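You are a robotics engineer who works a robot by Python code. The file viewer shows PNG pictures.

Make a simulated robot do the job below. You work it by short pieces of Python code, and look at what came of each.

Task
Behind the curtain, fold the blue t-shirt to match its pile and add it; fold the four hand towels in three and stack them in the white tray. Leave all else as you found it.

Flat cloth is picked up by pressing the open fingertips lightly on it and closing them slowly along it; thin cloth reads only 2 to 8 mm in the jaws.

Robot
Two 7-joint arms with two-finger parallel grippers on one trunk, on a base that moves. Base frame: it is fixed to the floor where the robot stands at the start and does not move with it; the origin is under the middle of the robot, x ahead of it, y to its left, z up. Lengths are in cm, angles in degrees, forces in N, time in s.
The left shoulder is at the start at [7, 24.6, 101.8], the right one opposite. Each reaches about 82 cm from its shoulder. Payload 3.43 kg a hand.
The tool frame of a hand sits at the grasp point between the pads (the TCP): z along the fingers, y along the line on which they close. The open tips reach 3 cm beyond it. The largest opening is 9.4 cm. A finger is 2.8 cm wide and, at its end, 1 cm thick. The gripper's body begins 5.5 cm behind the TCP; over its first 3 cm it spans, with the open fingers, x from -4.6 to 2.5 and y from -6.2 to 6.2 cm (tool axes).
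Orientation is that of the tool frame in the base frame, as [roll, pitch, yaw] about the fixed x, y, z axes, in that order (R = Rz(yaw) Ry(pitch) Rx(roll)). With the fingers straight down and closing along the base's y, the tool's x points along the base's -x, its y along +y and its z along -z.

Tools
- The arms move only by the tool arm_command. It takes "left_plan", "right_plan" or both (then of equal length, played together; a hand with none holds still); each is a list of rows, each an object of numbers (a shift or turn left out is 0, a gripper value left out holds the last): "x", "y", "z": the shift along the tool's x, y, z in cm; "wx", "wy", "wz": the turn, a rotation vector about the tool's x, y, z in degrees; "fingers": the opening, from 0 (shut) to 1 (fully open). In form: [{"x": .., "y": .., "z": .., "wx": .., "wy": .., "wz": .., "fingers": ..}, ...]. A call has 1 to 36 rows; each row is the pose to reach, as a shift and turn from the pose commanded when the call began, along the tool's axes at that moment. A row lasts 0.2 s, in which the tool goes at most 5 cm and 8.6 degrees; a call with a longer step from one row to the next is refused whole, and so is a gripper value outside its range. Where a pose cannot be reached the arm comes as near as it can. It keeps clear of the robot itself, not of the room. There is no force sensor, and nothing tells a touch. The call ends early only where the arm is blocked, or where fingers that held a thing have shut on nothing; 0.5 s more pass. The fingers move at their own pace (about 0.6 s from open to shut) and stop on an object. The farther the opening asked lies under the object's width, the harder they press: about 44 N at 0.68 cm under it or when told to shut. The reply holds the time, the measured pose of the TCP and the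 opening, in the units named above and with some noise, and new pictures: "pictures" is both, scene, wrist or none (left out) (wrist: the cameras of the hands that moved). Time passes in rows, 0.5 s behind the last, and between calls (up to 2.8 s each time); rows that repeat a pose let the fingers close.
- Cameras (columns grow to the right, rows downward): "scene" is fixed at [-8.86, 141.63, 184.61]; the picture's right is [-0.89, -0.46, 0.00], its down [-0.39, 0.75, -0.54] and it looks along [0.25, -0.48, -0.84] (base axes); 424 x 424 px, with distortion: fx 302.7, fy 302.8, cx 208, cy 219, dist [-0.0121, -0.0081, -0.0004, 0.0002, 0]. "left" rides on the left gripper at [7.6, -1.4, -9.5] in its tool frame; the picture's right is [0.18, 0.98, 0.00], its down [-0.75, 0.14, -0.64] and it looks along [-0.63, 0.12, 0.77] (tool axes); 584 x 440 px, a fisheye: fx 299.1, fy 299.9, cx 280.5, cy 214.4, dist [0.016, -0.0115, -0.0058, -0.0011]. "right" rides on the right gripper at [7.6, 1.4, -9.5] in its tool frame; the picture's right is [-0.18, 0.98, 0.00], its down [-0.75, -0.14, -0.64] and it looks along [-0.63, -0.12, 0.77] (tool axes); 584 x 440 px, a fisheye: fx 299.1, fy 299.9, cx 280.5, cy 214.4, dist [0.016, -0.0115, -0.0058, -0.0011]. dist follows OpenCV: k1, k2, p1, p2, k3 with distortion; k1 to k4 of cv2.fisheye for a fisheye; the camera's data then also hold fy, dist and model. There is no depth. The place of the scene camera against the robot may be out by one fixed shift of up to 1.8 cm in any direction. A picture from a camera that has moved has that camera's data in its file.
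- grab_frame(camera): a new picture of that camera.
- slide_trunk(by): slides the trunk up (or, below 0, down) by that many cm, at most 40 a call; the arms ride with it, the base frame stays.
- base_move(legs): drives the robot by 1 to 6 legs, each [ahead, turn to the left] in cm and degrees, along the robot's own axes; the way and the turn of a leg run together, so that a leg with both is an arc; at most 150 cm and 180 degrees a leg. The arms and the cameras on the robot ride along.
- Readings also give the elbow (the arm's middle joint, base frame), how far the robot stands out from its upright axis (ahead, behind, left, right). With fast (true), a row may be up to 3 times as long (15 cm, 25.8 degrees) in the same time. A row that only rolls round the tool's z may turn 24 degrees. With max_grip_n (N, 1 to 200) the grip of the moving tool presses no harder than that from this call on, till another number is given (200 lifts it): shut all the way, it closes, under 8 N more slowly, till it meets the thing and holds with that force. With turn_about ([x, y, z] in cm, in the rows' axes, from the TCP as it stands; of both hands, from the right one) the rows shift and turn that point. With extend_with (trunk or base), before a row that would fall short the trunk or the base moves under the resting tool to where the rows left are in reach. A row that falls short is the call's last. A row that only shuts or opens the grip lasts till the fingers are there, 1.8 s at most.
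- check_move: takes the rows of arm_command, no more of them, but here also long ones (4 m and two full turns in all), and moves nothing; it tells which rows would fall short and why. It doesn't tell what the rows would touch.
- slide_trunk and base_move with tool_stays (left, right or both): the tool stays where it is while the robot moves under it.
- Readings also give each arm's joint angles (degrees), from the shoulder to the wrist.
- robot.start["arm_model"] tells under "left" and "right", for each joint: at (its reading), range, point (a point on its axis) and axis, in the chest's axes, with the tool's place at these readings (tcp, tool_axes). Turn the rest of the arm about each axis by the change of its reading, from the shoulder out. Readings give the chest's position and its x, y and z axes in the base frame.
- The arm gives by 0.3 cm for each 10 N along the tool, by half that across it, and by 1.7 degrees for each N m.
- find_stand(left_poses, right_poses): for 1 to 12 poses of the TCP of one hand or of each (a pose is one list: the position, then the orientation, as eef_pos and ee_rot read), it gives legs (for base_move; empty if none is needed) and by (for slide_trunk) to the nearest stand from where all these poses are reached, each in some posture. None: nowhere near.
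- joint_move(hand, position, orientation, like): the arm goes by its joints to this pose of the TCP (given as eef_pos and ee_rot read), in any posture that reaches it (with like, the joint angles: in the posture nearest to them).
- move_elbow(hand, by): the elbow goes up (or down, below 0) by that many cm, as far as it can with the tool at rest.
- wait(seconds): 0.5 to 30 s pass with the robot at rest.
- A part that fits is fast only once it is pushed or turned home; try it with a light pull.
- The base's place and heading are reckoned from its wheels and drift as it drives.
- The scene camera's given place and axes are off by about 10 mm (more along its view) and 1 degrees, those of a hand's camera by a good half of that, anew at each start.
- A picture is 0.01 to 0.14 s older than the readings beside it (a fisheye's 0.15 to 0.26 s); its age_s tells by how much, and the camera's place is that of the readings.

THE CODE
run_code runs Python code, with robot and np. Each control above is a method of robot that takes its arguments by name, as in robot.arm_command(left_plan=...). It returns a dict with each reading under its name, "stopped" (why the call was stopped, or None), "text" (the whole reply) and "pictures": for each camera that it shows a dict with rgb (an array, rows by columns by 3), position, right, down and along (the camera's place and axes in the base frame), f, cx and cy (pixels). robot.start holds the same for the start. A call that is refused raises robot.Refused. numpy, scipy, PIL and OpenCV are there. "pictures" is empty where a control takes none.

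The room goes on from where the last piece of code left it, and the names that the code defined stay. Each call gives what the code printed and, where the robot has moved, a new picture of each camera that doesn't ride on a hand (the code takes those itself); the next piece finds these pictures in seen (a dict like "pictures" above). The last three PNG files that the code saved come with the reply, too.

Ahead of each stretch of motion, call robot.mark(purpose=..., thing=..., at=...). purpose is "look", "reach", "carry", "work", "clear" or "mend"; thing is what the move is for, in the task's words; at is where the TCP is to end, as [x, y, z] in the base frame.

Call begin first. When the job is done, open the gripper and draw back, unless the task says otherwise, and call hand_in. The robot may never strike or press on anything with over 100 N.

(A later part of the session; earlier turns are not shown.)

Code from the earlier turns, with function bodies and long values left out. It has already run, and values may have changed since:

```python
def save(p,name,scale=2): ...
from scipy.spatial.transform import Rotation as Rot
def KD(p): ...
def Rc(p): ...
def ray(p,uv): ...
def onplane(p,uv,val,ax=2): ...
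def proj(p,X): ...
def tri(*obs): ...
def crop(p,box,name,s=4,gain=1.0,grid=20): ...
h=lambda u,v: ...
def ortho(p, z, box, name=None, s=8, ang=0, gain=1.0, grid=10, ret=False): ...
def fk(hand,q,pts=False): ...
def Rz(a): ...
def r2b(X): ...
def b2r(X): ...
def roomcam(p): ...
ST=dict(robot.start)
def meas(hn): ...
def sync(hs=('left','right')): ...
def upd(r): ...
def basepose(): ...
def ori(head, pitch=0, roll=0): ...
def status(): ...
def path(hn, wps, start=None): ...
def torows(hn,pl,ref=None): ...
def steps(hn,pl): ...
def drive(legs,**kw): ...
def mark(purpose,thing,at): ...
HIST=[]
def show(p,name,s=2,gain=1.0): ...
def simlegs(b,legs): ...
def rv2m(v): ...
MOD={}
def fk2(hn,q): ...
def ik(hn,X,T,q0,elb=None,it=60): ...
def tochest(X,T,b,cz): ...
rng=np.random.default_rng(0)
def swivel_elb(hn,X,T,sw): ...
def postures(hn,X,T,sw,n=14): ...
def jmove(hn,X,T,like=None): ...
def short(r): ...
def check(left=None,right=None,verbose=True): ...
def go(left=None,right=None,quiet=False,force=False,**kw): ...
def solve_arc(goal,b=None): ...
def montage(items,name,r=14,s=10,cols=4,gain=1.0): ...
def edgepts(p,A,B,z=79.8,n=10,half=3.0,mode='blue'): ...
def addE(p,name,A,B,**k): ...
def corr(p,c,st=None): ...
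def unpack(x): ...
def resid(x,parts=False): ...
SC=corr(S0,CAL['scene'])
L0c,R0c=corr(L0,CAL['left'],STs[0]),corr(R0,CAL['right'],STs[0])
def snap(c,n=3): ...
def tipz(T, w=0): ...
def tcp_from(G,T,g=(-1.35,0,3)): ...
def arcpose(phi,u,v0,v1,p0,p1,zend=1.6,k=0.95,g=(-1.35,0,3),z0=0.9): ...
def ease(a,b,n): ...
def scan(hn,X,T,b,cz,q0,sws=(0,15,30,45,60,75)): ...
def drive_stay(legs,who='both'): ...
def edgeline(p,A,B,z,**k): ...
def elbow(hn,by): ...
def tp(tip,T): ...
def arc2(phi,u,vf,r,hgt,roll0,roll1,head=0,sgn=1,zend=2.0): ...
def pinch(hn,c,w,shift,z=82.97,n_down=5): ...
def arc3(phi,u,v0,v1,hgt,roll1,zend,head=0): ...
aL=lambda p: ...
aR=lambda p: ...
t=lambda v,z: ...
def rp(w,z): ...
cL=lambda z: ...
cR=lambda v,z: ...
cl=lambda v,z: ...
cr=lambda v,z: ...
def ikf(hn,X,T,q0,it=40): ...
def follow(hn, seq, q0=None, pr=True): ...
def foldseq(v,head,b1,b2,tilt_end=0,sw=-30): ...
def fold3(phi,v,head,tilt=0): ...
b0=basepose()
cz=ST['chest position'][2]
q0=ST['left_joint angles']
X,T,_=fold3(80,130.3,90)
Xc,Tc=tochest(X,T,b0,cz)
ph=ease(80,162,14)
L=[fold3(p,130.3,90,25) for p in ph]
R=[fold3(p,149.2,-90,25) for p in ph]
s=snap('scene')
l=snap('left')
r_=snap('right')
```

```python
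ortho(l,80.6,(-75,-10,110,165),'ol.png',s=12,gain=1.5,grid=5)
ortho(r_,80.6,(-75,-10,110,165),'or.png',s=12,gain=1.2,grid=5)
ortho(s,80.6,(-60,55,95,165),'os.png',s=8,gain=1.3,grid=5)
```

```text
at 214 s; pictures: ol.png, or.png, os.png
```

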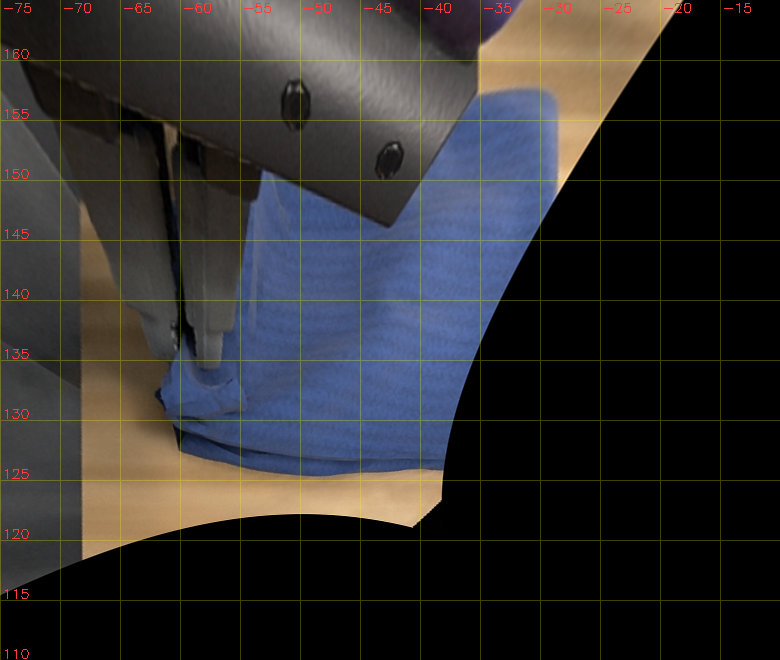

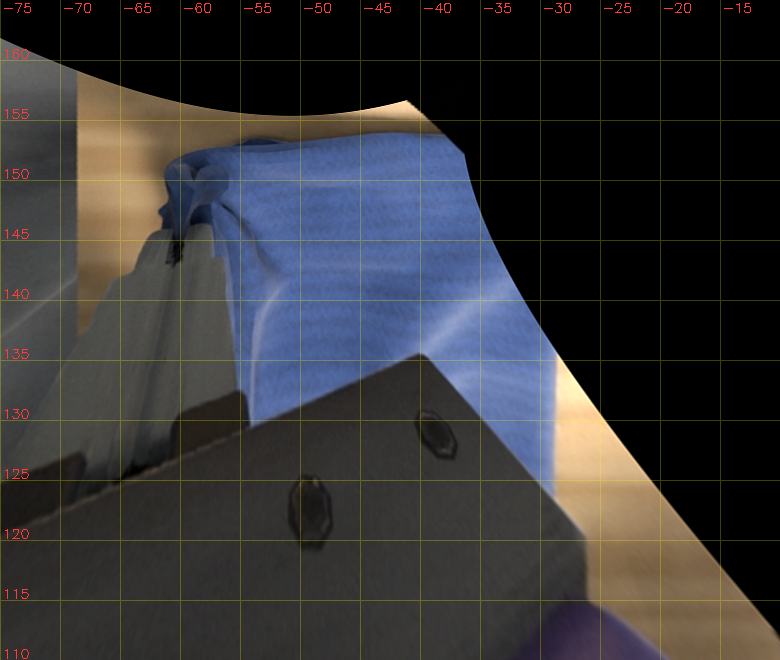

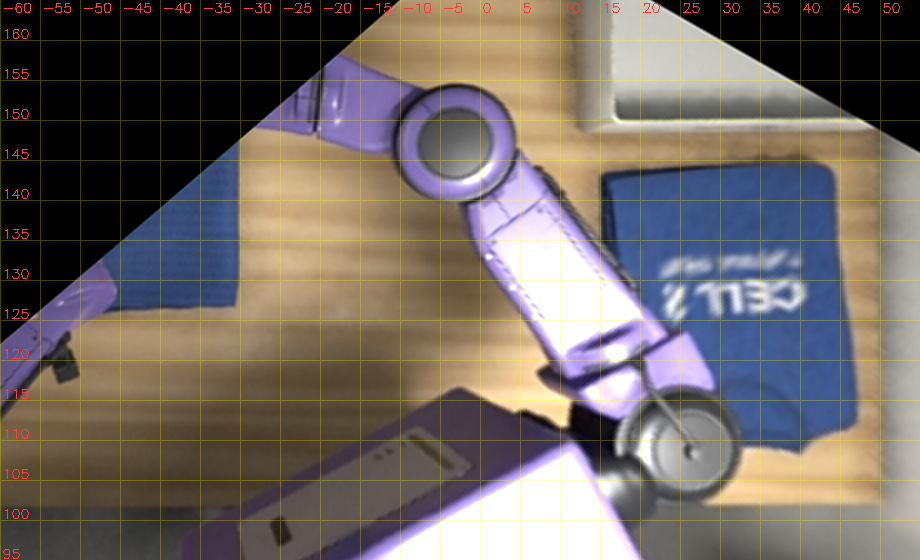

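```python
def Ty(a): return Rot.from_euler('y',a,degrees=True).as_matrix()
PL={}
for hn,v,hd in(('left',130.3,90),('right',149.2,-90)):
    T=Ty(25)@ori(hd)
    PL[hn]=path(hn,[(3,tp([-56.9,v,85.2],T),T,0),(3,tp([-57.4,v,82.5],T),T,0)])
go(PL['left'],PL['right'])
mark('clear','blue t-shirt: let go of the hem',[-45,139.7,100])
for hn,v,hd in(('left',130.3,90),('right',149.2,-90)):
    T=Ty(25)@ori(hd)
    PL[hn]=path(hn,[(3,tp([-58.4,v,83.0],T),T,2.6),(3,tp([-61.8,v,83.3],T),T,3.0),(3,tp([-61.5,v,89],T),T,3.5),(6,tp([-46,v,97],T),T,4)])
go(PL['left'],PL['right'])
s=snap('scene'); l=snap('left'); r_=snap('right')
show(s,'s.png',2); show(l,'l.png',1.5,1.4); show(r_,'r.png',1.5,1.4)
```

```text
t 215.9 stopped None base [-17.47 100.45 118.7 ] chest z 115.8 out [68.0, 27.0, 39.0, 31.0]
  left [-56.17 130.3   85.28] err [-0.04  0.    0.06] rot err 0.3 w 0.73 elbow [-61.41 113.31 128.3 ] q [122.  18.  32. 116. -76. -68.  78.]
  right [-56.13 149.13  85.29] err [ 0.   -0.07  0.07] rot err 0.1 w 0.4 elbow [-16.57 141.38 111.1 ] q [82. -2. 77. 50. 82. 58. 63.]
t 219.9 stopped None base [-17.47 100.45 118.7 ] chest z 115.76 out [62.0, 27.0, 35.0, 42.0]
  left [-44.68 130.25  99.74] err [ 0.05 -0.05  0.02] rot err 0.2 w 3.93 elbow [-54.55 110.31 137.4 ] q [142.  10.  49. 121. -43. -81.  79.]
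  right [-44.68 149.18  99.74] err [ 0.05 -0.02  0.02] rot err 0.2 w 4.09 elbow [ -3.47 146.84 120.4 ] q [101.  26.  78.  90.  81.  69.  72.]
at 220 s; pictures: scene, s.png, l.png, r.png
```

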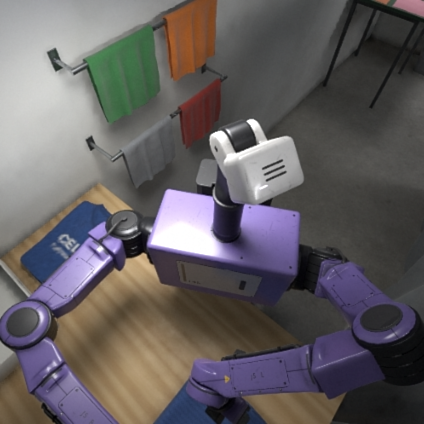

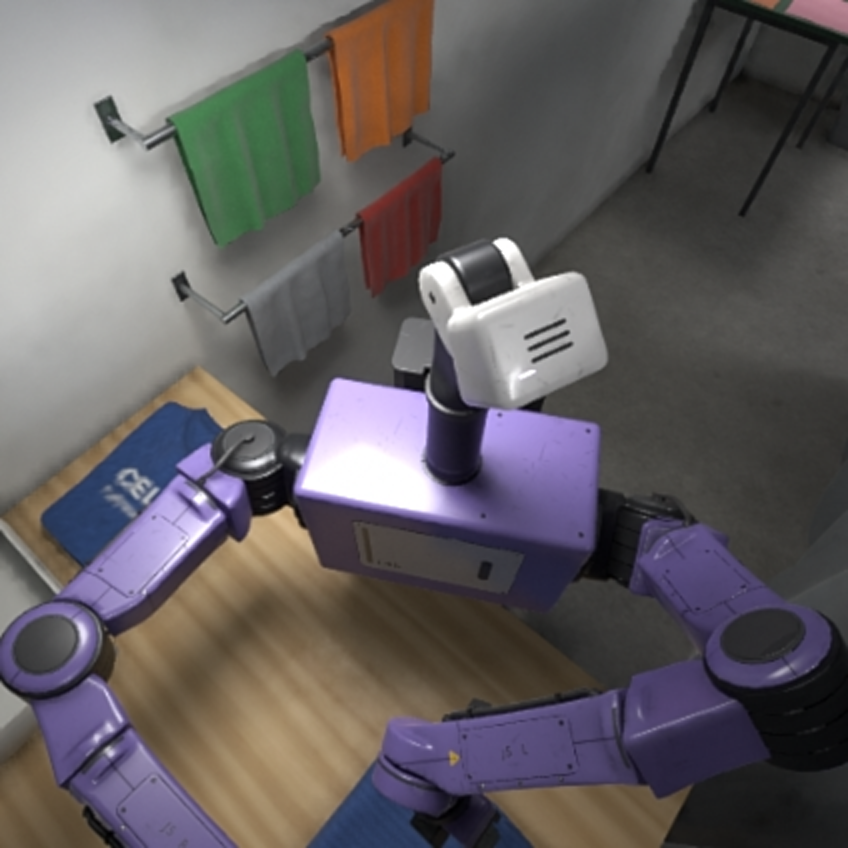

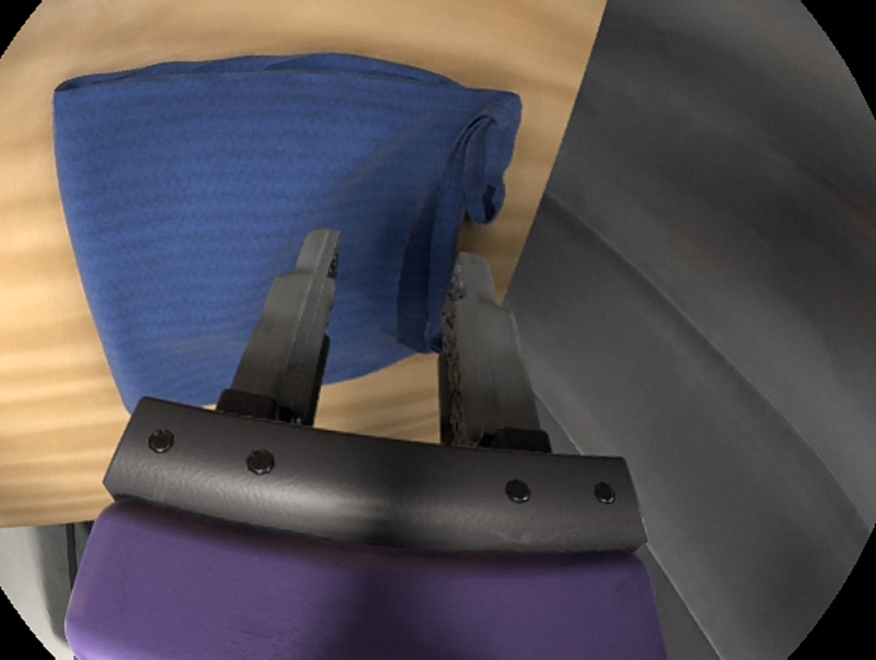

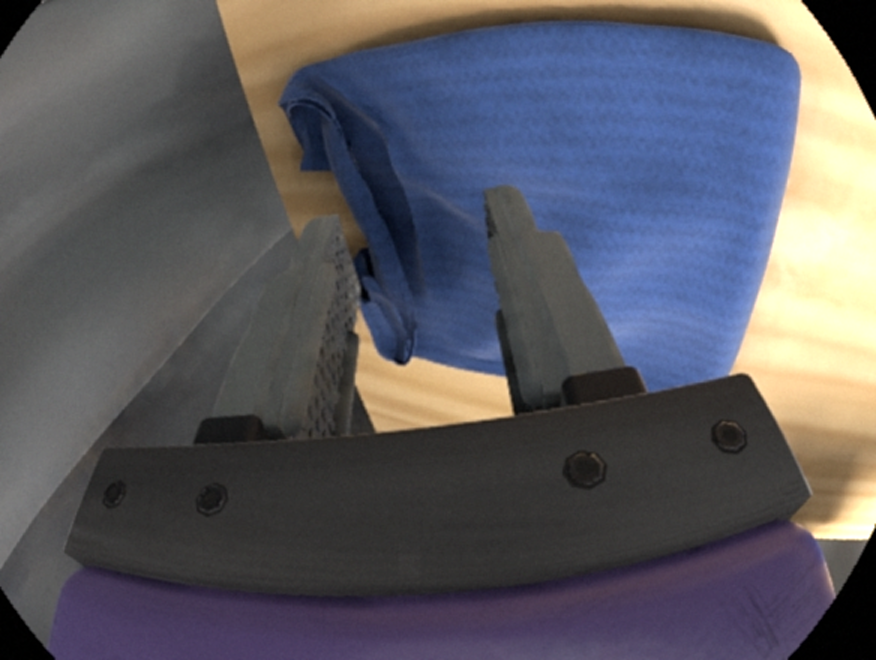

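```python
ortho(l,81,(-75,-10,110,165),'ol.png',s=12,gain=1.8,grid=5)
ortho(r_,81,(-75,-10,110,165),'or.png',s=12,gain=1.3,grid=5)
crop(l,(220,30,400,260),'c.png',s=4,gain=2.2)
```

```text
at 220 s; pictures: ol.png, or.png, c.png
```

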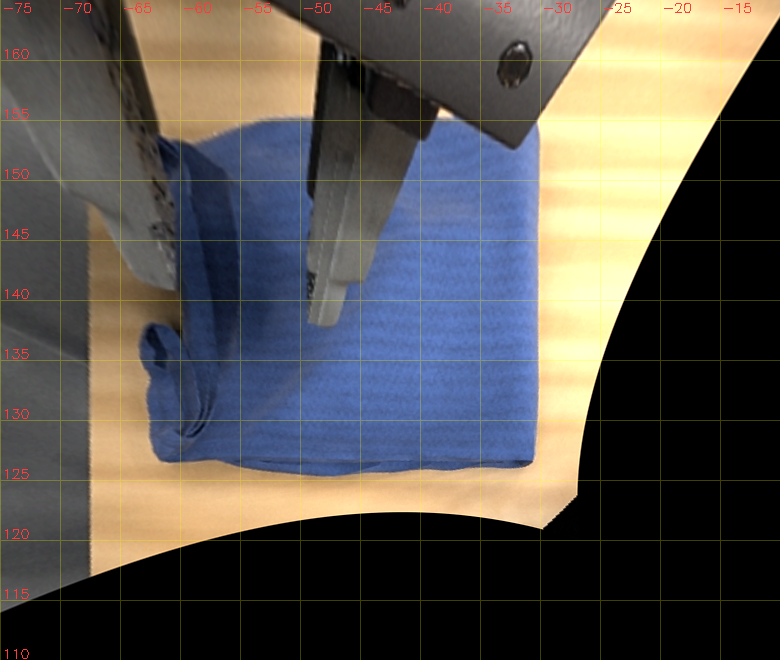

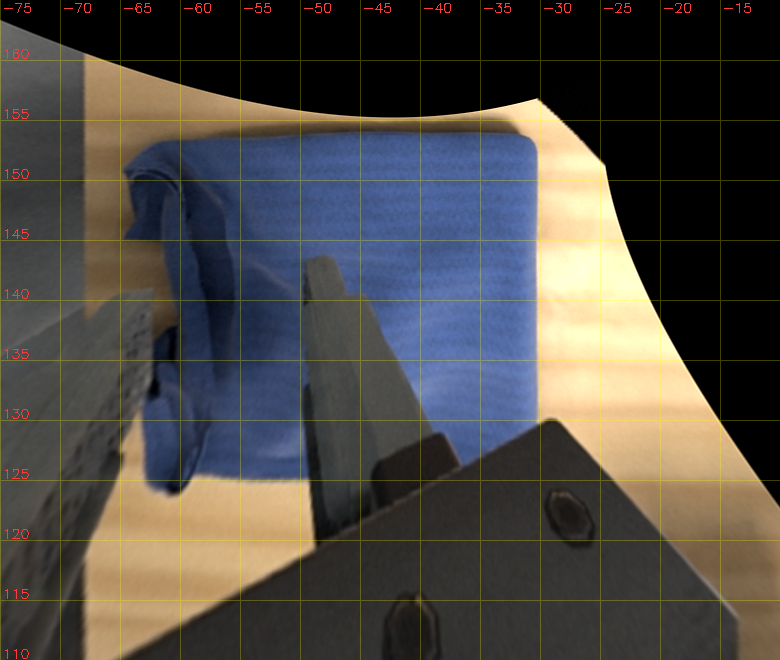

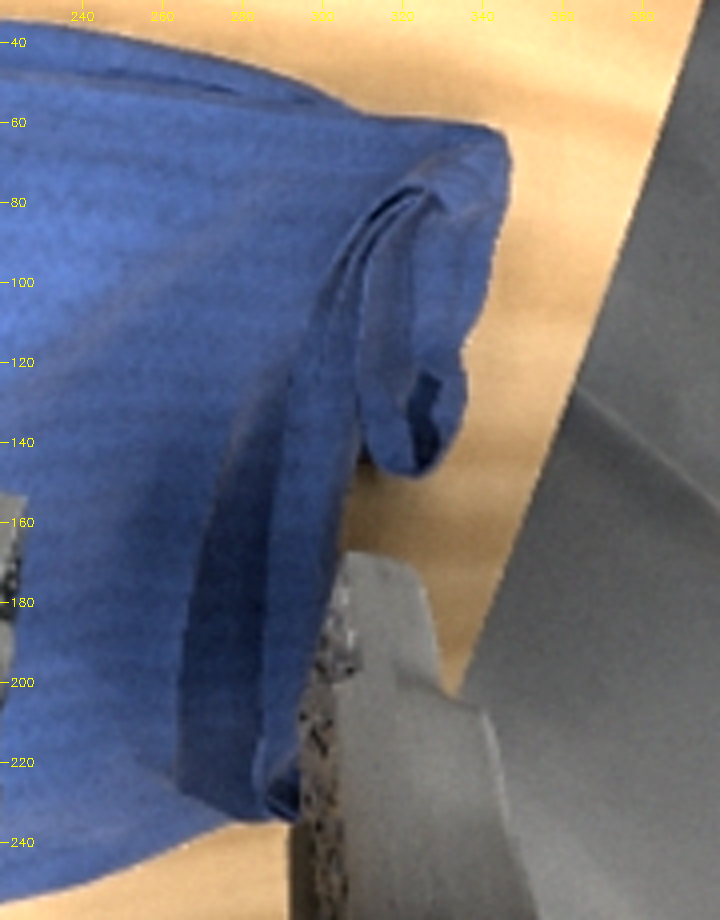

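```python
show(L0c,'a.png',2,1.6); show(R0c,'b.png',2,1.6); crop(snap('scene',6),(30,0,250,210),'c.png',s=5,gain=1.2)
print(L0c['position'],R0c['position'],SC['position'],len(HIST))
```

```text
[ 16.57  49.86 122.68] [ 25.9   12.79 119.97] [-39.8  134.5  182.63] 119
at 220 s; pictures: a.png, b.png, c.png
```

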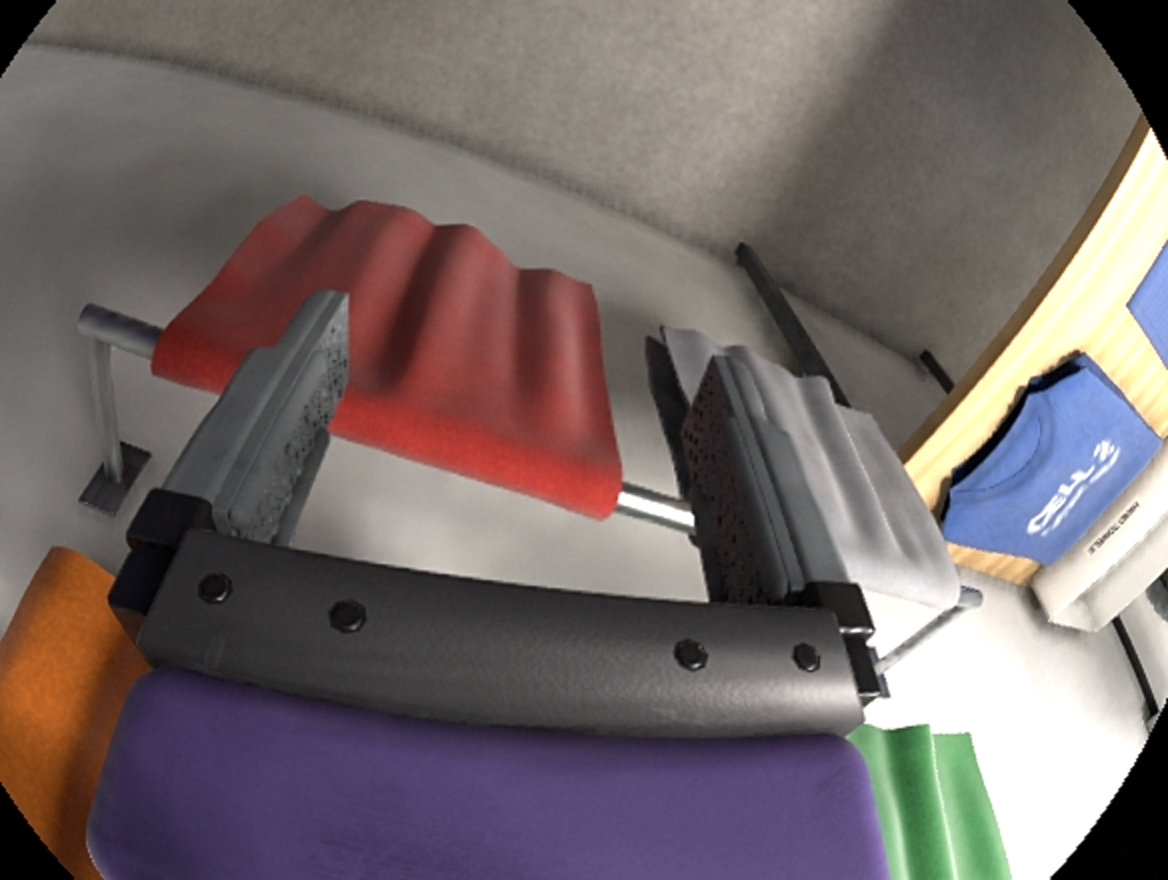

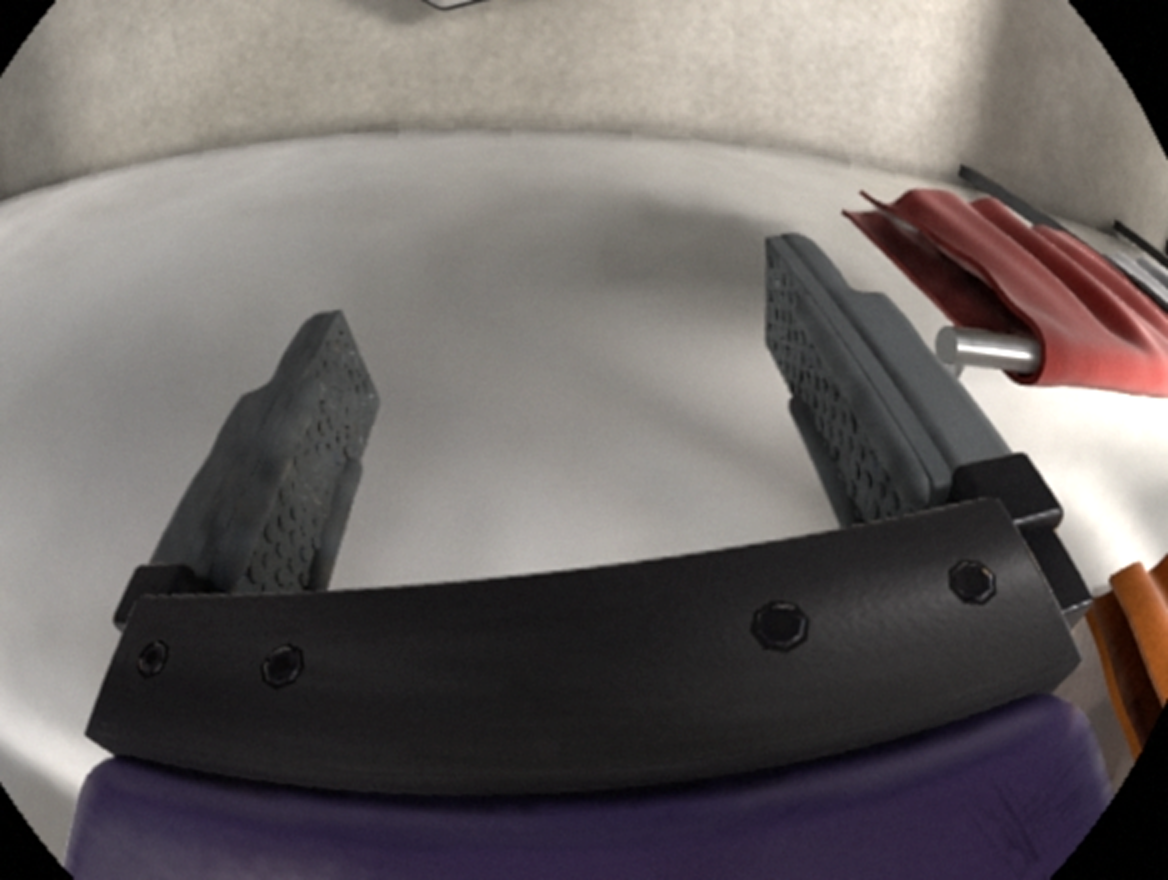

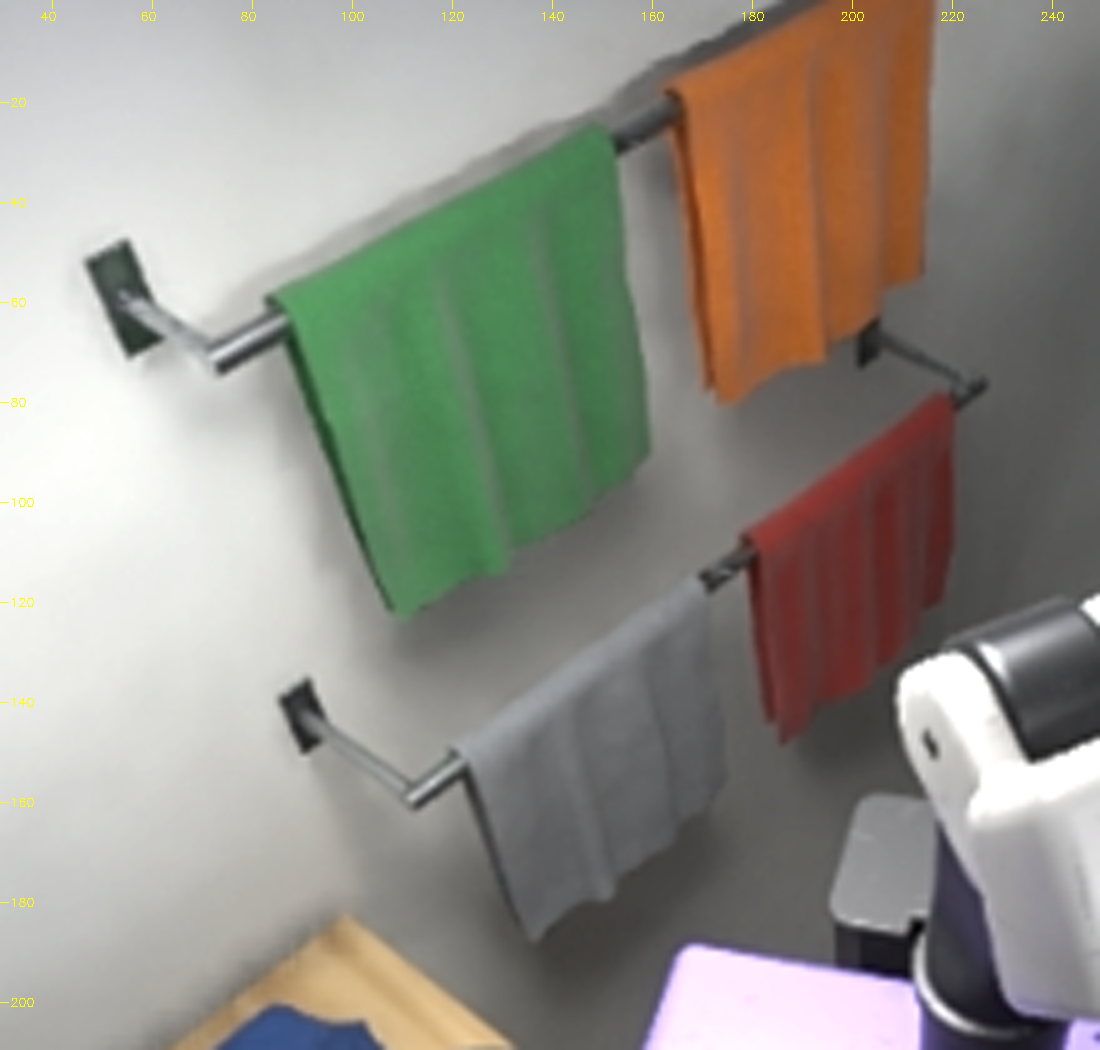

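```python
def sc(X,Y): return (30+(X+.5)/5-.5,(Y+.5)/5-.5)
S=SC
P={'low -v end':tri((S,sc(982,384)),(L0c,h(86,318)),(R0c,h(947,346))),
'low -v end LR':tri((L0c,h(86,318)),(R0c,h(947,346))),
'low +v end':tri((S,sc(410,803)),(L0c,h(978,598))),
'low -v plate':tri((S,sc(868,342)),(L0c,h(114,479))),
'red +v':tri((S,sc(783,745)),(L0c,h(591,285))),
'red -v':tri((S,sc(941,603)),(L0c,h(303,196)),(R0c,h(862,191))),
'grey -v':tri((S,sc(724,780)),(L0c,h(662,326))),
'green +v':tri((S,sc(403,619)),(L0c,h(970,733))),
'orange -v':tri((S,sc(923,275)),(L0c,h(55,548)),(R0c,h(1112,575)))}
for k,v in P.items(): print(k,v[0].round(1),v[1].round(2))
for uw in (50.5,51.5):
    print('plates',onplane(S,[sc(868,342),sc(302,716),sc(125,297)],uw,0).round(1))
for ur in (37,38,41,42):
    print(ur,'ends',onplane(S,[sc(982,384),sc(410,803),sc(212,362)],ur,0).round(1).tolist())
```

```text
low -v end [ 37.5  31.1 100.1] [0.35 0.23 0.16]
low -v end LR [37.5 31.2 99.9] [0.01 0.01]
low +v end [ 37.2  98.7 100.2] [0.14 0.14]
low -v plate [51.3 31.4 99.3] [0.06 0.06]
red +v [36.2 61.2 78.4] [0.28 0.28]
red -v [36.9 36.6 79. ] [0.43 0.14 0.35]
grey -v [37.  68.4 78.7] [0.29 0.29]
green +v [ 39.8  93.1 112.1] [0.16 0.16]
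orange -v [ 40.6  36.3 111.4] [0.23 0.11 0.12]
plates [[ 50.5  32.3 100. ]
 [ 50.5  98.3 100.5]
 [ 50.5  98.  133.2]]
plates [[ 51.5  31.2  99.1]
 [ 51.5  97.9  99.5]
 [ 51.5  97.6 132.7]]
37 ends [[37.0, 32.1, 101.2], [37.0, 98.8, 100.6], [37.0, 100.4, 135.7]]
38 ends [[38.0, 30.7, 100.1], [38.0, 98.4, 99.6], [38.0, 100.0, 135.1]]
41 ends [[41.0, 26.7, 96.9], [41.0, 97.0, 96.4], [41.0, 98.6, 133.3]]
42 ends [[42.0, 25.4, 95.9], [42.0, 96.5, 95.3], [42.0, 98.2, 132.6]]
at 220 s; pictures: none, as the robot has not moved
```

```python
def Tx(a): return Rot.from_euler('x',a,degrees=True).as_matrix()
def layp(hn,v,z,tau,rho,uc=30.0,ang=3):
    sg=-1 if hn=='left' else 1
    T=Rz(ang)@Tx(-tau)@Ty(-rho)@ori(0 if hn=='left' else 180)
    tip=np.array([uc,126,0])+Rz(ang)@np.array([sg*9.25,v-126,z]); return tp(tip,T),T
print(layp('left',108,118,25,15)[1][:,2])
def segd(P,a,b):
    d=b-a; t=np.clip(((P-a)@d)/(d@d),0,1); return np.linalg.norm(P-(a+t[...,None]*d),axis=-1)
def armpts(hn,q,b,cz):
    x,t,PP,AA=fk2(hn,q); Rb=Rz(b[2]); o=np.array([b[0],b[1],cz]); sg=1 if hn=='left' else -1
    sh=np.array([7,24.63*sg,0]); el=PP[3]; wr=x-19*t[:,2]; f=np.linspace(0,1,8)[:,None]
    pts=np.r_[sh+(el-sh)*f,el+(wr-el)*f,wr+(x-6*t[:,2]-wr)*f[1::2],[x+t@[7.6,0,-9.5]]]
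    rad=np.r_[np.full(8,7.),np.full(8,6.),np.full(4,5.5),2.5]
    return pts@Rb.T+o,rad
OBST=[((37.4,31,100),(37.4,98.7,100),1.3),((41.5,31,132.8),(41.5,98.5,132.8),1.3),((37.4,98,100),(51,98,100),.6),((41.5,98,133),(51,98,133),.6)]
TOW={'grey':(35,68.3,93.3,78,101.5),'red':(35,36.3,61.4,78,101.5),'green':(39,68.3,93.3,111,134),'orange':(39,36.3,61.4,111,134)}
def boxd(P,lo,hi): return np.linalg.norm(np.maximum(0,np.maximum(np.array(lo)-P,P-np.array(hi))),axis=-1)
def clearance(hn,q,b,cz,tow=TOW):
    P,r=armpts(hn,q,b,cz); d=[(51.2-P[:,0]-r).min(),(P[:,0]+73-r).min()]
    for a,c,rr in OBST: d.append((segd(P,np.array(a,float),np.array(c,float))-r-rr).min())
    for k,(u0,v0,v1,z0,z1) in tow.items(): d.append((boxd(P,(u0,v0,z0),(u0+5,v1,z1))-r).min())
    return min(d)
def margin(hn,q):
    lim=MOD[hn][4]; m=np.minimum(q-lim[:,0],lim[:,1]-q); m[3]=min(q[3]-25,144-q[3]); return m.min()
def colv(b): return b[1]+max(-6*np.sin(np.radians(b[2]))+6.5*abs(np.cos(np.radians(b[2]))),-22*np.sin(np.radians(b[2]))+6.5)
import time,itertools
t0=time.time(); res=[]
qs={hn:np.array(ST[hn+'_joint angles'],float) for hn in('left','right')}
lay=[(108,118),(125,101),(143,85)]
for u,th in itertools.product((-12,-6,0,6),(35,45,55,65)):
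    v=99-(colv((0,0,th)))
    for rho in (10,25):
        b=(u,v,th); ok=True; mm=99; cl=99
        for hn in('left','right'):
            q=qs[hn]
            for (vv,zz),czz in zip(lay,(125,120,112)):
                X,T=layp(hn,vv,zz,22,rho); Xc,Tc=tochest(X,T,b,czz)
                q,e,E=ik(hn,Xc,Tc,q,swivel_elb(hn,Xc,Tc,60),it=60)
                mm=min(mm,margin(hn,q)-e*10); cl=min(cl,clearance(hn,q,b,czz))
        res.append((mm,cl,b,rho))
for r in sorted(res,key=lambda r:-min(r[0],r[1]*3))[:12]: print(np.round(r[0]),np.round(r[1],1),np.round(r[2]),r[3])
print(time.time()-t0)
```

```text
[ 0.28 -0.39 -0.88]
-4.0 -2.6 [-12. 100.  55.] 25
4.0 -2.9 [ -6. 100.  55.] 25
0.0 -4.0 [ -6. 100.  55.] 10
7.0 -5.1 [  0. 100.  55.] 10
4.0 -5.7 [  0. 100.  55.] 25
-19.0 -3.0 [-12. 100.  55.] 10
7.0 -9.7 [  6. 100.  55.] 10
-30.0 -10.3 [  6. 100.  55.] 25
-28.0 -12.9 [  6. 102.  65.] 10
-53.0 -12.2 [  6. 102.  65.] 25
-57.0 -7.5 [  0. 102.  65.] 25
-89.0 -4.1 [ 0. 99. 45.] 25
3.6884124279022217
at 220 s; pictures: none, as the robot has not moved
```

```python
QN={'left':np.array([120,5,80,105,-40,-95,110.]),'right':np.array([115,30,68,100,80,90,50.])}
def best(hn,X,T,b,cz,sws=(25,45,65,85),tow=TOW,q0=None):
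    Xc,Tc=tochest(X,T,b,cz); out=[]
    for sw in sws:
        q,e,E=ik(hn,Xc,Tc,QN[hn] if q0 is None else q0,swivel_elb(hn,Xc,Tc,sw),it=50)
        m=margin(hn,q)-e*10; c=clearance(hn,q,b,cz,tow); out.append((min(m,c*4),m,c,sw,q))
    return max(out,key=lambda r:r[0])
t0=time.time()
for (vv,zz,czz) in ((108,118,125),(120,106,125),(143,85,114)):
    res=[]
    for u,th,dv in itertools.product((-14,-8,-2),(30,40,50,60,70),(0,-6)):
        b=(u,98.5-colv((0,0,th))+dv,th); rr=[best(hn,*layp(hn,vv,zz,22,12),b,czz) for hn in('left','right')]
        res.append((min(r[0] for r in rr),b,rr))
    print(vv,zz)
    for sc_,b,rr in sorted(res,key=lambda r:-r[0])[:7]: print('  ',np.round(sc_),np.round(b),[(round(r[1]),round(r[2],1),r[3]) for r in rr],rr[0][4].round(0),rr[1][4].round(0))
print(time.time()-t0)
```

```text
108 118
   16.0 [-8. 96. 30.] [(18, np.float64(19.1), 45), (34, np.float64(4.0), 45)] [147.  28.  65. 126. -24. -54.  65.] [136.  16.  56.  93.  81. 117.  43.]
   16.0 [-8. 91. 40.] [(26, np.float64(19.1), 65), (31, np.float64(4.0), 45)] [125.  28.  81. 118. -34. -70.  69.] [139.  21.  51.  94.  82. 118.  47.]
   16.0 [-14.  96.  30.] [(31, np.float64(19.1), 65), (37, np.float64(4.0), 45)] [124.  25.  81. 113. -38. -69.  77.] [133.  15.  52.  83.  79. 117.  34.]
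   16.0 [-14.  91.  40.] [(40, np.float64(19.1), 65), (34, np.float64(4.0), 45)] [122.  19.  81. 104. -33. -72.  64.] [136.  21.  47.  85.  80. 118.  38.]
   16.0 [-8. 97. 40.] [(27, np.float64(19.1), 45), (23, np.float64(4.0), 45)] [141.  16.  73. 117. -23. -55.  61.] [147.  29.  45. 107.  84. 115.  48.]
   16.0 [-8. 93. 50.] [(35, np.float64(19.1), 65), (18, np.float64(4.0), 45)] [121.  14.  86. 109. -33. -71.  65.] [152.  33.  38. 109.  85. 116.  51.]
   16.0 [-14.  97.  40.] [(34, np.float64(19.1), 65), (25, np.float64(4.0), 45)] [121.  11.  85. 103. -37. -71.  73.] [145.  29.  41.  98.  81. 114.  40.]
120 106
   18.0 [-14. 100.  60.] [(21, np.float64(26.6), 85), (20, np.float64(4.6), 25)] [ 94.  -2.  88.  89. -52. -77.  55.] [150.  24.   9. 108. 105.  80.  62.]
   18.0 [-8. 99. 50.] [(30, np.float64(26.6), 45), (30, np.float64(4.6), 25)] [131.  12.  57. 114. -27. -42.  34.] [140.  12.  27. 101. 107.  85.  65.]
   18.0 [-8. 94. 60.] [(37, np.float64(26.6), 85), (27, np.float64(4.6), 25)] [ 95.  14.  87. 101. -50. -78.  51.] [143.  17.  20. 102. 108.  85.  67.]
   18.0 [-14.  91.  40.] [(38, np.float64(26.6), 45), (23, np.float64(4.6), 45)] [130.  21.  47. 106. -21. -48.  24.] [111.   0.  50.  55.  79. 113.  40.]
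   18.0 [-14.  94.  60.] [(26, np.float64(26.6), 85), (30, np.float64(4.6), 25)] [ 94.   3.  87.  85. -47. -80.  47.] [140.  20.  16.  95. 106.  86.  59.]
   18.0 [-14.  99.  50.] [(36, np.float64(26.6), 85), (33, np.float64(4.6), 25)] [ 95.  13.  87.  99. -54. -76.  60.] [137.  14.  23.  94. 105.  86.  57.]
   18.0 [-8. 97. 40.] [(21, np.float64(26.6), 25), (23, np.float64(4.6), 25)] [149.  11.  38. 123.   1. -32.   7.] [132.  -0.  35.  85. 106.  91.  57.]
143 85
   23.0 [ -8. 102.  70.] [(26, np.float64(27.9), 85), (46, np.float64(5.8), 45)] [ 85.   3.  81.  66. -43. -83.  16.] [109.  23.  40.  71.  85.  99.  67.]
   23.0 [ -2. 100.  60.] [(52, np.float64(27.9), 85), (24, np.float64(5.8), 45)] [ 86.  32.  81.  92. -49. -78.  21.] [100.   1.  47.  52.  84. 107.  61.]
   23.0 [-2. 96. 70.] [(36, np.float64(27.9), 85), (27, np.float64(5.8), 45)] [ 85.  13.  82.  68. -41. -87.  10.] [101.  10.  45.  52.  84. 107.  62.]
   23.0 [ -2. 102.  70.] [(39, np.float64(27.9), 85), (31, np.float64(5.8), 25)] [ 86.  16.  81.  82. -46. -80.  18.] [117.   8.  24.  76. 110.  86.  73.]
   19.0 [-8. 96. 70.] [(21, np.float64(27.9), 85), (19, np.float64(5.8), 85)] [ 83.  -2.  84.  48. -39. -91.   8.] [ 89.  18.  72.  44.  50. 122.  48.]
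   19.0 [ -8. 100.  60.] [(43, np.float64(27.9), 85), (19, np.float64(5.8), 85)] [ 86.  20.  81.  78. -47. -80.  20.] [ 89.   9.  72.  44.  49. 121.  47.]
   9.0 [-14. 102.  70.] [(9, np.float64(27.9), 85), (38, np.float64(5.8), 45)] [ 82. -14.  85.  41. -42. -90.  12.] [106.  26.  40.  63.  82. 100.  58.]
9.943037986755371
at 220 s; pictures: none, as the robot has not moved
```

```python
def pk(hn,u,z,th,rho=0,dv=0):
    v,hd=(130.8,90) if hn=='left' else (149.3,-90)
    T=Ty(th)@Tx(rho)@ori(hd); return tp([u,v+dv,z],T),T
def ride(X,T,b0,b1,dz=0):
    R_=Rz(b1[2]-b0[2]); return R_@(X-[b0[0],b0[1],0])+[b1[0],b1[1],dz],R_@T
def follow2(hn,seq,q0=None,tow=TOW):
    out=follow(hn,seq,q0,pr=False)
    for (X,T,b,cz),(q,e,E) in zip(seq,out): print(' ',hn[0],np.array(X).round(0),'hd %.0f'%b[2],'q',q.round(0),'e %.1f m %.0f cl %.1f'%(e,margin(hn,q),clearance(hn,q,b,cz,tow)),'elb',E.round(0))
    return out
b0=basepose(); legs=[[-8,-25],[4,-49]]; sl=simlegs(b0,legs); S1=tuple(sl[-1]); print(S1,max(colv(b) for b in sl))
S2=tuple(simlegs(S1,[[9,20]])[-1]); print(S2,colv(S2))
for hn in('left','right'):
    seq=[(*pk(hn,-26,85,30),b0,115.8),(*pk(hn,-31,81,30),b0,115.8),(*pk(hn,-33,96,5),b0,115.8),(*pk(hn,-33,110,-15,8),b0,115.8),(*pk(hn,-33,120,-15,8),b0,125.5)]
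    seq+=[(*ride(*seq[-1][:2],b0,S1),S1,125.5)]
    seq+=[(*layp(hn,108,118,22,12),S1,125.5),(*layp(hn,122,104,22,12),S1,125.5),(*layp(hn,122,104,22,12),S2,125.5),(*layp(hn,133,94,22,12),S2,125.5),(*layp(hn,143,85,22,12),S2,125.5)]
    follow2(hn,seq)
```

```text
(np.float64(-13.874089222198773), np.float64(96.45097753311077), np.float64(44.70000000000012)) 98.30459352789077
(np.float64(-8.699668565831125), np.float64(103.75907389863734), np.float64(64.70000000000012)) 101.1124047126894
  l [-24. 131.  88.] hd 119 q [  92.  -17.   70.   95.  -51. -123.  125.] e 0.0 m 6 cl 20.4 elb [-46. 124. 116.]
  l [-30. 131.  84.] hd 119 q [  81.   -6.   71.   99.  -61. -129.  126.] e 0.0 m 17 cl 15.2 elb [-51. 122. 110.]
  l [-33. 131.  99.] hd 119 q [  88.   18.   95.  117.  -48. -124.  113.] e 0.0 m 27 cl 4.6 elb [-61. 117. 115.]
  l [-34. 130. 113.] hd 119 q [  91.   29.  116.  120.  -37. -118.  106.] e 0.0 m 24 cl 0.6 elb [-65. 113. 117.]
  l [-34. 130. 123.] hd 119 q [  91.   29.  117.  120.  -36. -118.  106.] e 0.0 m 24 cl 0.7 elb [-65. 113. 127.]
  l [ 10. 120. 123.] hd 45 q [  91.   29.  117.  120.  -36. -118.  106.] e 0.0 m 24 cl 33.2 elb [-15. 146. 127.]
  l [ 21. 109. 121.] hd 45 q [  83.    1.  115.  100.  -54. -111.   94.] e 0.0 m 24 cl 19.1 elb [ -4. 138. 123.]
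  l [ 20. 123. 107.] hd 45 q [  61.   20.  117.  103.  -68. -108.   70.] e 0.0 m 30 cl 26.8 elb [-13. 142. 113.]
  l [ 20. 123. 107.] hd 65 q [  63.   -3.  107.  100.  -69. -108.   71.] e 0.0 m 20 cl 26.8 elb [-13. 142. 113.]
  l [ 20. 134.  97.] hd 65 q [  52.    5.  111.   88.  -77. -104.   46.] e 0.0 m 28 cl 27.4 elb [-18. 142. 109.]
  l [ 19. 144.  88.] hd 65 q [ 49.   3. 116.  64. -83. -98.  20.] e 0.0 m 26 cl 27.9 elb [-17. 141. 107.]
  r [-24. 149.  88.] hd 119 q [ 91.  66.  68. 120.  71.  49.  69.] e 0.0 m 24 cl 28.1 elb [ 16. 143. 115.]
  r [-30. 149.  84.] hd 119 q [ 86.  54.  68. 111.  68.  44.  77.] e 0.0 m 33 cl 33.6 elb [ 11. 146. 113.]
  r [-33. 149.  99.] hd 119 q [110.  35.  69. 101.  79.  88.  64.] e 0.0 m 43 cl 35.3 elb [  2. 146. 124.]
  r [-34. 149. 113.] hd 119 q [130.  15.  63.  83.  80. 120.  43.] e 0.0 m 38 cl 28.4 elb [ -6. 141. 133.]
  r [-34. 149. 123.] hd 119 q [131.  15.  63.  83.  80. 120.  42.] e 0.0 m 38 cl 28.4 elb [ -6. 141. 143.]
  r [ 28. 125. 123.] hd 45 q [131.  15.  63.  83.  80. 120.  42.] e 0.0 m 38 cl 7.5 elb [ 28.  96. 143.]
  r [ 39. 110. 121.] hd 45 q [142.  39.  45. 102.  70. 123.  41.] e 0.0 m 28 cl 3.9 elb [ 32.  83. 143.]
  r [ 39. 124. 107.] hd 45 q [112.  17.  53.  75.  72. 110.  52.] e 0.0 m 40 cl 1.5 elb [ 32.  99. 135.]
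  r [ 39. 124. 107.] hd 65 q [137.  62.  35. 122.  59. 116.  70.] e 0.0 m 22 cl -6.1 elb [ 44. 100. 135.]
  r [ 38. 135.  97.] hd 65 q [108.  40.  47.  95.  67. 100.  77.] e 0.0 m 49 cl 2.5 elb [ 42. 113. 131.]
  r [ 38. 145.  88.] hd 65 q [87. 17. 52. 55. 73. 96. 67.] e 0.0 m 30 cl 5.8 elb [ 34. 122. 122.]
at 220 s; pictures: none, as the robot has not moved
```

```python
def evalseq(hn,seq,q0,tow=TOW):
    out=follow(hn,seq,q0,pr=False)
    return min(margin(hn,q)-10*e for q,e,E in out),min(clearance(hn,q,s_[2],s_[3],tow) for s_,(q,e,E) in zip(seq,out)),out[-1][0]
pre={}
for hn in('left','right'):
    seq=[(*pk(hn,-27,85,28),b0,115.8),(*pk(hn,-31,81,28),b0,115.8),(*pk(hn,-31,96,5),b0,115.8),(*pk(hn,-29,112,-15,8),b0,115.8)]
    pre[hn]=follow2(hn,seq)[-1][0]
res=[];t0=time.time()
for it in range(150):
    th=rng.uniform(35,60); S1=(rng.uniform(-18,-2),98.5-colv((0,0,th))-rng.uniform(0,5),th); cz1=rng.uniform(119,125.5)
    single=it%3==0
    if single: S2=S1
    else:
        S2=tuple(simlegs(S1,[[rng.uniform(2,12),rng.uniform(0,22)]])[-1])
        if colv(S2)>99.3: continue
    vs=rng.uniform(122,131); rh=rng.uniform(12,24); m=[];c=[]
    for hn in('left','right'):
        f=lambda v: layp(hn,v,118-(v-108)*33/35,22,10+(rh-10)*(v-108)/35)
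        seq=[(*f(108),S1,cz1),(*f(vs),S1,cz1),(*f(vs),S2,cz1),(*f(143),S2,cz1)]
        a,b_,_=evalseq(hn,seq,pre[hn]); m.append(a); c.append(b_)
    res.append((min(min(m),5*min(c)),m,c,S1,S2,cz1,vs,rh))
for r in sorted(res,key=lambda r:-r[0])[:12]: print(np.round(r[1]),np.round(r[2],1),np.round(r[3]),np.round(r[4]),np.round(r[5:]))
print(time.time()-t0)
```

```text
l [-26. 131.  88.] hd 119 q [  96.  -15.   68.   97.  -52. -115.  121.] e 0.0 m 8 cl 19.4 elb [-47. 123. 118.]
  l [-30. 131.  84.] hd 119 q [  85.   -6.   69.  100.  -62. -121.  122.] e 0.0 m 17 cl 15.0 elb [-51. 122. 112.]
  l [-31. 131.  99.] hd 119 q [  93.   15.   91.  116.  -49. -117.  112.] e 0.0 m 28 cl 5.9 elb [-60. 118. 117.]
  l [-30. 130. 115.] hd 119 q [  99.   23.  112.  117.  -36. -112.  107.] e 0.0 m 27 cl 2.9 elb [-63. 114. 121.]
  r [-26. 149.  88.] hd 119 q [ 92.  63.  68. 118.  71.  51.  71.] e 0.0 m 26 cl 29.6 elb [ 15. 144. 115.]
  r [-30. 149.  84.] hd 119 q [ 87.  52.  68. 110.  68.  46.  77.] e 0.0 m 34 cl 34.2 elb [ 10. 146. 114.]
  r [-31. 149.  99.] hd 119 q [111.  39.  69. 105.  79.  88.  64.] e 0.0 m 39 cl 36.2 elb [  4. 146. 124.]
  r [-30. 149. 115.] hd 119 q [135.  22.  62.  91.  79. 122.  41.] e 0.0 m 35 cl 32.4 elb [ -2. 141. 134.]
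[21. 22.] [18.9  0.1] [-12.  95.  51.] [ -8. 101.  66.] [124. 128.  20.]
[18. 17.] [18.8 -0.1] [-11.  98.  52.] [ -9. 102.  67.] [125. 129.  20.]
[20.  7.] [18.8 -0.8] [-8. 97. 37.] [-6. 99. 58.] [120. 128.  20.]
[ 8. 11.] [18.8 -1.6] [-15.  97.  57.] [-12. 103.  77.] [121. 129.  21.]
[29.  2.] [18.8 -1.7] [-13.  96.  40.] [-10. 100.  61.] [124. 127.  19.]
[15. 16.] [18.8 -1.7] [-14.  95.  53.] [-11. 100.  65.] [119. 127.  13.]
[20. 19.] [18.8 -3.4] [-2. 97. 43.] [  0. 100.  60.] [119. 130.  12.]
[ 20. -14.] [18.8 -3.6] [-5. 93. 38.] [ 1. 99. 55.] [125. 129.  18.]
[22. 17.] [18.9 -3.9] [-7. 99. 52.] [ -5. 101.  70.] [124. 128.  15.]
[ 20. -15.] [18.9 -3.9] [-8. 96. 56.] [-7. 98. 63.] [125. 126.  16.]
[ 11. -20.] [18.8 -1.4] [-15.  97.  56.] [-13.  99.  59.] [120. 127.  16.]
[22. 17.] [18.8 -4.1] [-8. 98. 51.] [ -5. 103.  73.] [122. 128.  16.]
8.153465270996094
at 220 s; pictures: none, as the robot has not moved
```

```python
def reswivel(hn,X,T,b,cz,q,sw):
    Xc,Tc=tochest(X,T,b,cz); return ik(hn,Xc,Tc,q,swivel_elb(hn,Xc,Tc,sw),it=90)[0]
S1=(-13,95.5,50); S2=tuple(simlegs(S1,[[6,14]])[-1]); cz1=125; print(S2,colv(S1),colv(S2))
f=lambda hn,v: layp(hn,v,118-(v-108)*33/35,22,10+8*(v-108)/35)
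for sw in (None,35):
    q=pre['right'] if sw is None else reswivel('right',*pk('right',-29,112,-15,8),b0,115.8,pre['right'],sw)
    follow2('right',[(*f('right',108),S1,cz1),(*f('right',118),S1,cz1),(*f('right',129),S1,cz1),(*f('right',129),S2,cz1),(*f('right',143),S2,cz1)],q)
_=follow2('left',[(*f('left',108),S1,cz1),(*f('left',118),S1,cz1),(*f('left',129),S1,cz1),(*f('left',129),S2,cz1),(*f('left',143),S2,cz1)],pre['left'])
```

```text
(np.float64(-9.74026887219885), np.float64(100.5195457551568), np.float64(64.00000000000006)) 95.08185280424864 97.9761939314908
  r [ 40. 110. 121.] hd 50 q [147.  46.  42. 106.  68. 128.  40.] e 0.0 m 23 cl 2.2 elb [ 34.  83. 142.]
  r [ 39. 120. 111.] hd 50 q [123.  31.  51.  91.  69. 115.  53.] e 0.0 m 47 cl -1.5 elb [ 35.  94. 138.]
  r [ 38. 131. 101.] hd 50 q [102.   9.  53.  59.  69. 108.  53.] e 0.0 m 32 cl 5.3 elb [ 31. 106. 129.]
  r [ 38. 131. 101.] hd 64 q [114.  42.  47.  99.  64. 106.  73.] e 0.0 m 45 cl 0.6 elb [ 41. 108. 133.]
  r [ 37. 144.  88.] hd 64 q [83.  7. 52. 40. 69. 99. 61.] e 0.0 m 15 cl 7.3 elb [ 29. 121. 120.]
  r [ 40. 110. 121.] hd 50 q [155.  38.  31. 106.  82. 116.  43.] e 0.0 m 15 cl 3.5 elb [ 31.  84. 145.]
  r [ 39. 120. 111.] hd 50 q [131.  25.  40.  91.  83. 105.  55.] e 0.0 m 39 cl 2.5 elb [ 33.  95. 141.]
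  r [ 38. 131. 101.] hd 50 q [106.   5.  42.  59.  84. 101.  54.] e 0.0 m 28 cl 5.8 elb [ 29. 107. 131.]
  r [ 38. 131. 101.] hd 64 q [123.  34.  35.  99.  79.  95.  76.] e 0.0 m 45 cl 3.0 elb [ 39. 110. 136.]
  r [ 37. 144.  88.] hd 64 q [86.  4. 40. 40. 83. 94. 62.] e 0.0 m 15 cl 7.3 elb [ 28. 122. 121.]
  l [ 21. 109. 121.] hd 50 q [  88.   -3.  112.   95.  -49. -108.   88.] e 0.0 m 20 cl 18.9 elb [ -6. 136. 125.]
  l [ 20. 119. 111.] hd 50 q [  73.   12.  112.  101.  -61. -106.   73.] e 0.0 m 35 cl 26.4 elb [-12. 140. 118.]
  l [ 20. 130. 101.] hd 50 q [  58.   22.  116.   95.  -72. -100.   50.] e 0.0 m 31 cl 27.6 elb [-18. 141. 112.]
  l [ 20. 130. 101.] hd 64 q [  59.    6.  109.   92.  -73. -101.   51.] e 0.0 m 29 cl 27.6 elb [-18. 141. 111.]
  l [ 19. 144.  88.] hd 64 q [ 51.   6. 116.  62. -82. -90.  13.] e 0.0 m 29 cl 28.8 elb [-19. 139. 108.]
at 220 s; pictures: none, as the robot has not moved
```

```python
S1=(-14,96,45); S2=tuple(simlegs(S1,[[8,15]])[-1]); cz1=124; print(S2,colv(S1),colv(S2))
f=lambda hn,v: layp(hn,v,118-(v-108)*33/35,22,18+2*(v-108)/35)
q=reswivel('right',*pk('right',-29,112,-15,14),b0,115.8,pre['right'],28)
follow2('right',[(*f('right',108),S1,cz1),(*f('right',118),S1,cz1),(*f('right',129),S1,cz1),(*f('right',129),S2,cz1),(*f('right',143),S2,cz1)],q)
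_=follow2('left',[(*f('left',108),S1,cz1),(*f('left',118),S1,cz1),(*f('left',129),S1,cz1),(*f('left',129),S2,cz1),(*f('left',143),S2,cz1)],pre['left'])
mark('reach','blue t-shirt: its fold edge',[-30,140,84])
for hn in('left','right'):
    PL[hn]=path(hn,[(5,*pk(hn,-35,92,26),4.0),(5,*pk(hn,-29,85,26),4.0)])
go(PL['left'],PL['right'])
l=snap('left'); r_=snap('right')
show(l,'l.png',1.5,1.4); show(r_,'r.png',1.5,1.4)
```

```text
(np.float64(-9.143769936686164), np.float64(102.32876223486483), np.float64(60.0)) 96.35355339059328 100.3826098121582
  r [ 39. 110. 121.] hd 45 q [154.  29.  33. 105.  84. 109.  45.] e 0.0 m 16 cl 5.4 elb [ 27.  84. 146.]
  r [ 39. 120. 111.] hd 45 q [131.  16.  40.  89.  84. 101.  56.] e 0.0 m 39 cl 5.4 elb [ 29.  95. 141.]
  r [ 38. 130. 101.] hd 45 q [106.  -4.  40.  53.  84. 100.  52.] e 0.0 m 19 cl 6.9 elb [ 26. 106. 130.]
  r [ 38. 130. 101.] hd 60 q [125.  26.  34. 101.  80.  92.  80.] e 0.0 m 43 cl 4.3 elb [ 37. 110. 137.]
  r [ 37. 144.  88.] hd 60 q [89.  0. 37. 44. 84. 93. 65.] e 0.0 m 19 cl 7.8 elb [ 29. 122. 121.]
  l [ 21. 109. 121.] hd 45 q [  87.    4.  114.  104.  -59. -103.   93.] e 0.0 m 27 cl 19.9 elb [ -5. 138. 124.]
  l [ 20. 119. 111.] hd 45 q [  71.   19.  114.  110.  -68. -100.   77.] e 0.0 m 33 cl 26.7 elb [-12. 142. 116.]
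  l [ 20. 130. 101.] hd 45 q [ 56.  30. 118. 103. -76. -94.  52.] e 0.0 m 29 cl 28.2 elb [-19. 143. 111.]
  l [ 20. 130. 101.] hd 60 q [ 58.  15. 110. 104. -78. -96.  56.] e 0.0 m 37 cl 28.2 elb [-19. 144. 109.]
  l [ 19. 143.  88.] hd 60 q [ 48.  16. 116.  77. -82. -86.  20.] e 0.0 m 31 cl 29.1 elb [-21. 143. 106.]
t 222.5 stopped None base [-17.47 100.45 118.7 ] chest z 115.75 out [54.0, 27.0, 32.0, 55.0]
  left [-27.66 130.78  87.71] err [ 0.03 -0.02  0.01] rot err 0.2 w 3.93 elbow [-43.94 121.96 126.  ] q [116. -19.  59. 101. -48. -88. 106.]
  right [-27.65 149.3   87.67] err [ 0.04  0.   -0.03] rot err 0.4 w 4.09 elbow [ 12.17 144.99 115.6 ] q [ 93.  58.  68. 116.  70.  53.  73.]
at 223 s; pictures: scene, l.png, r.png
```

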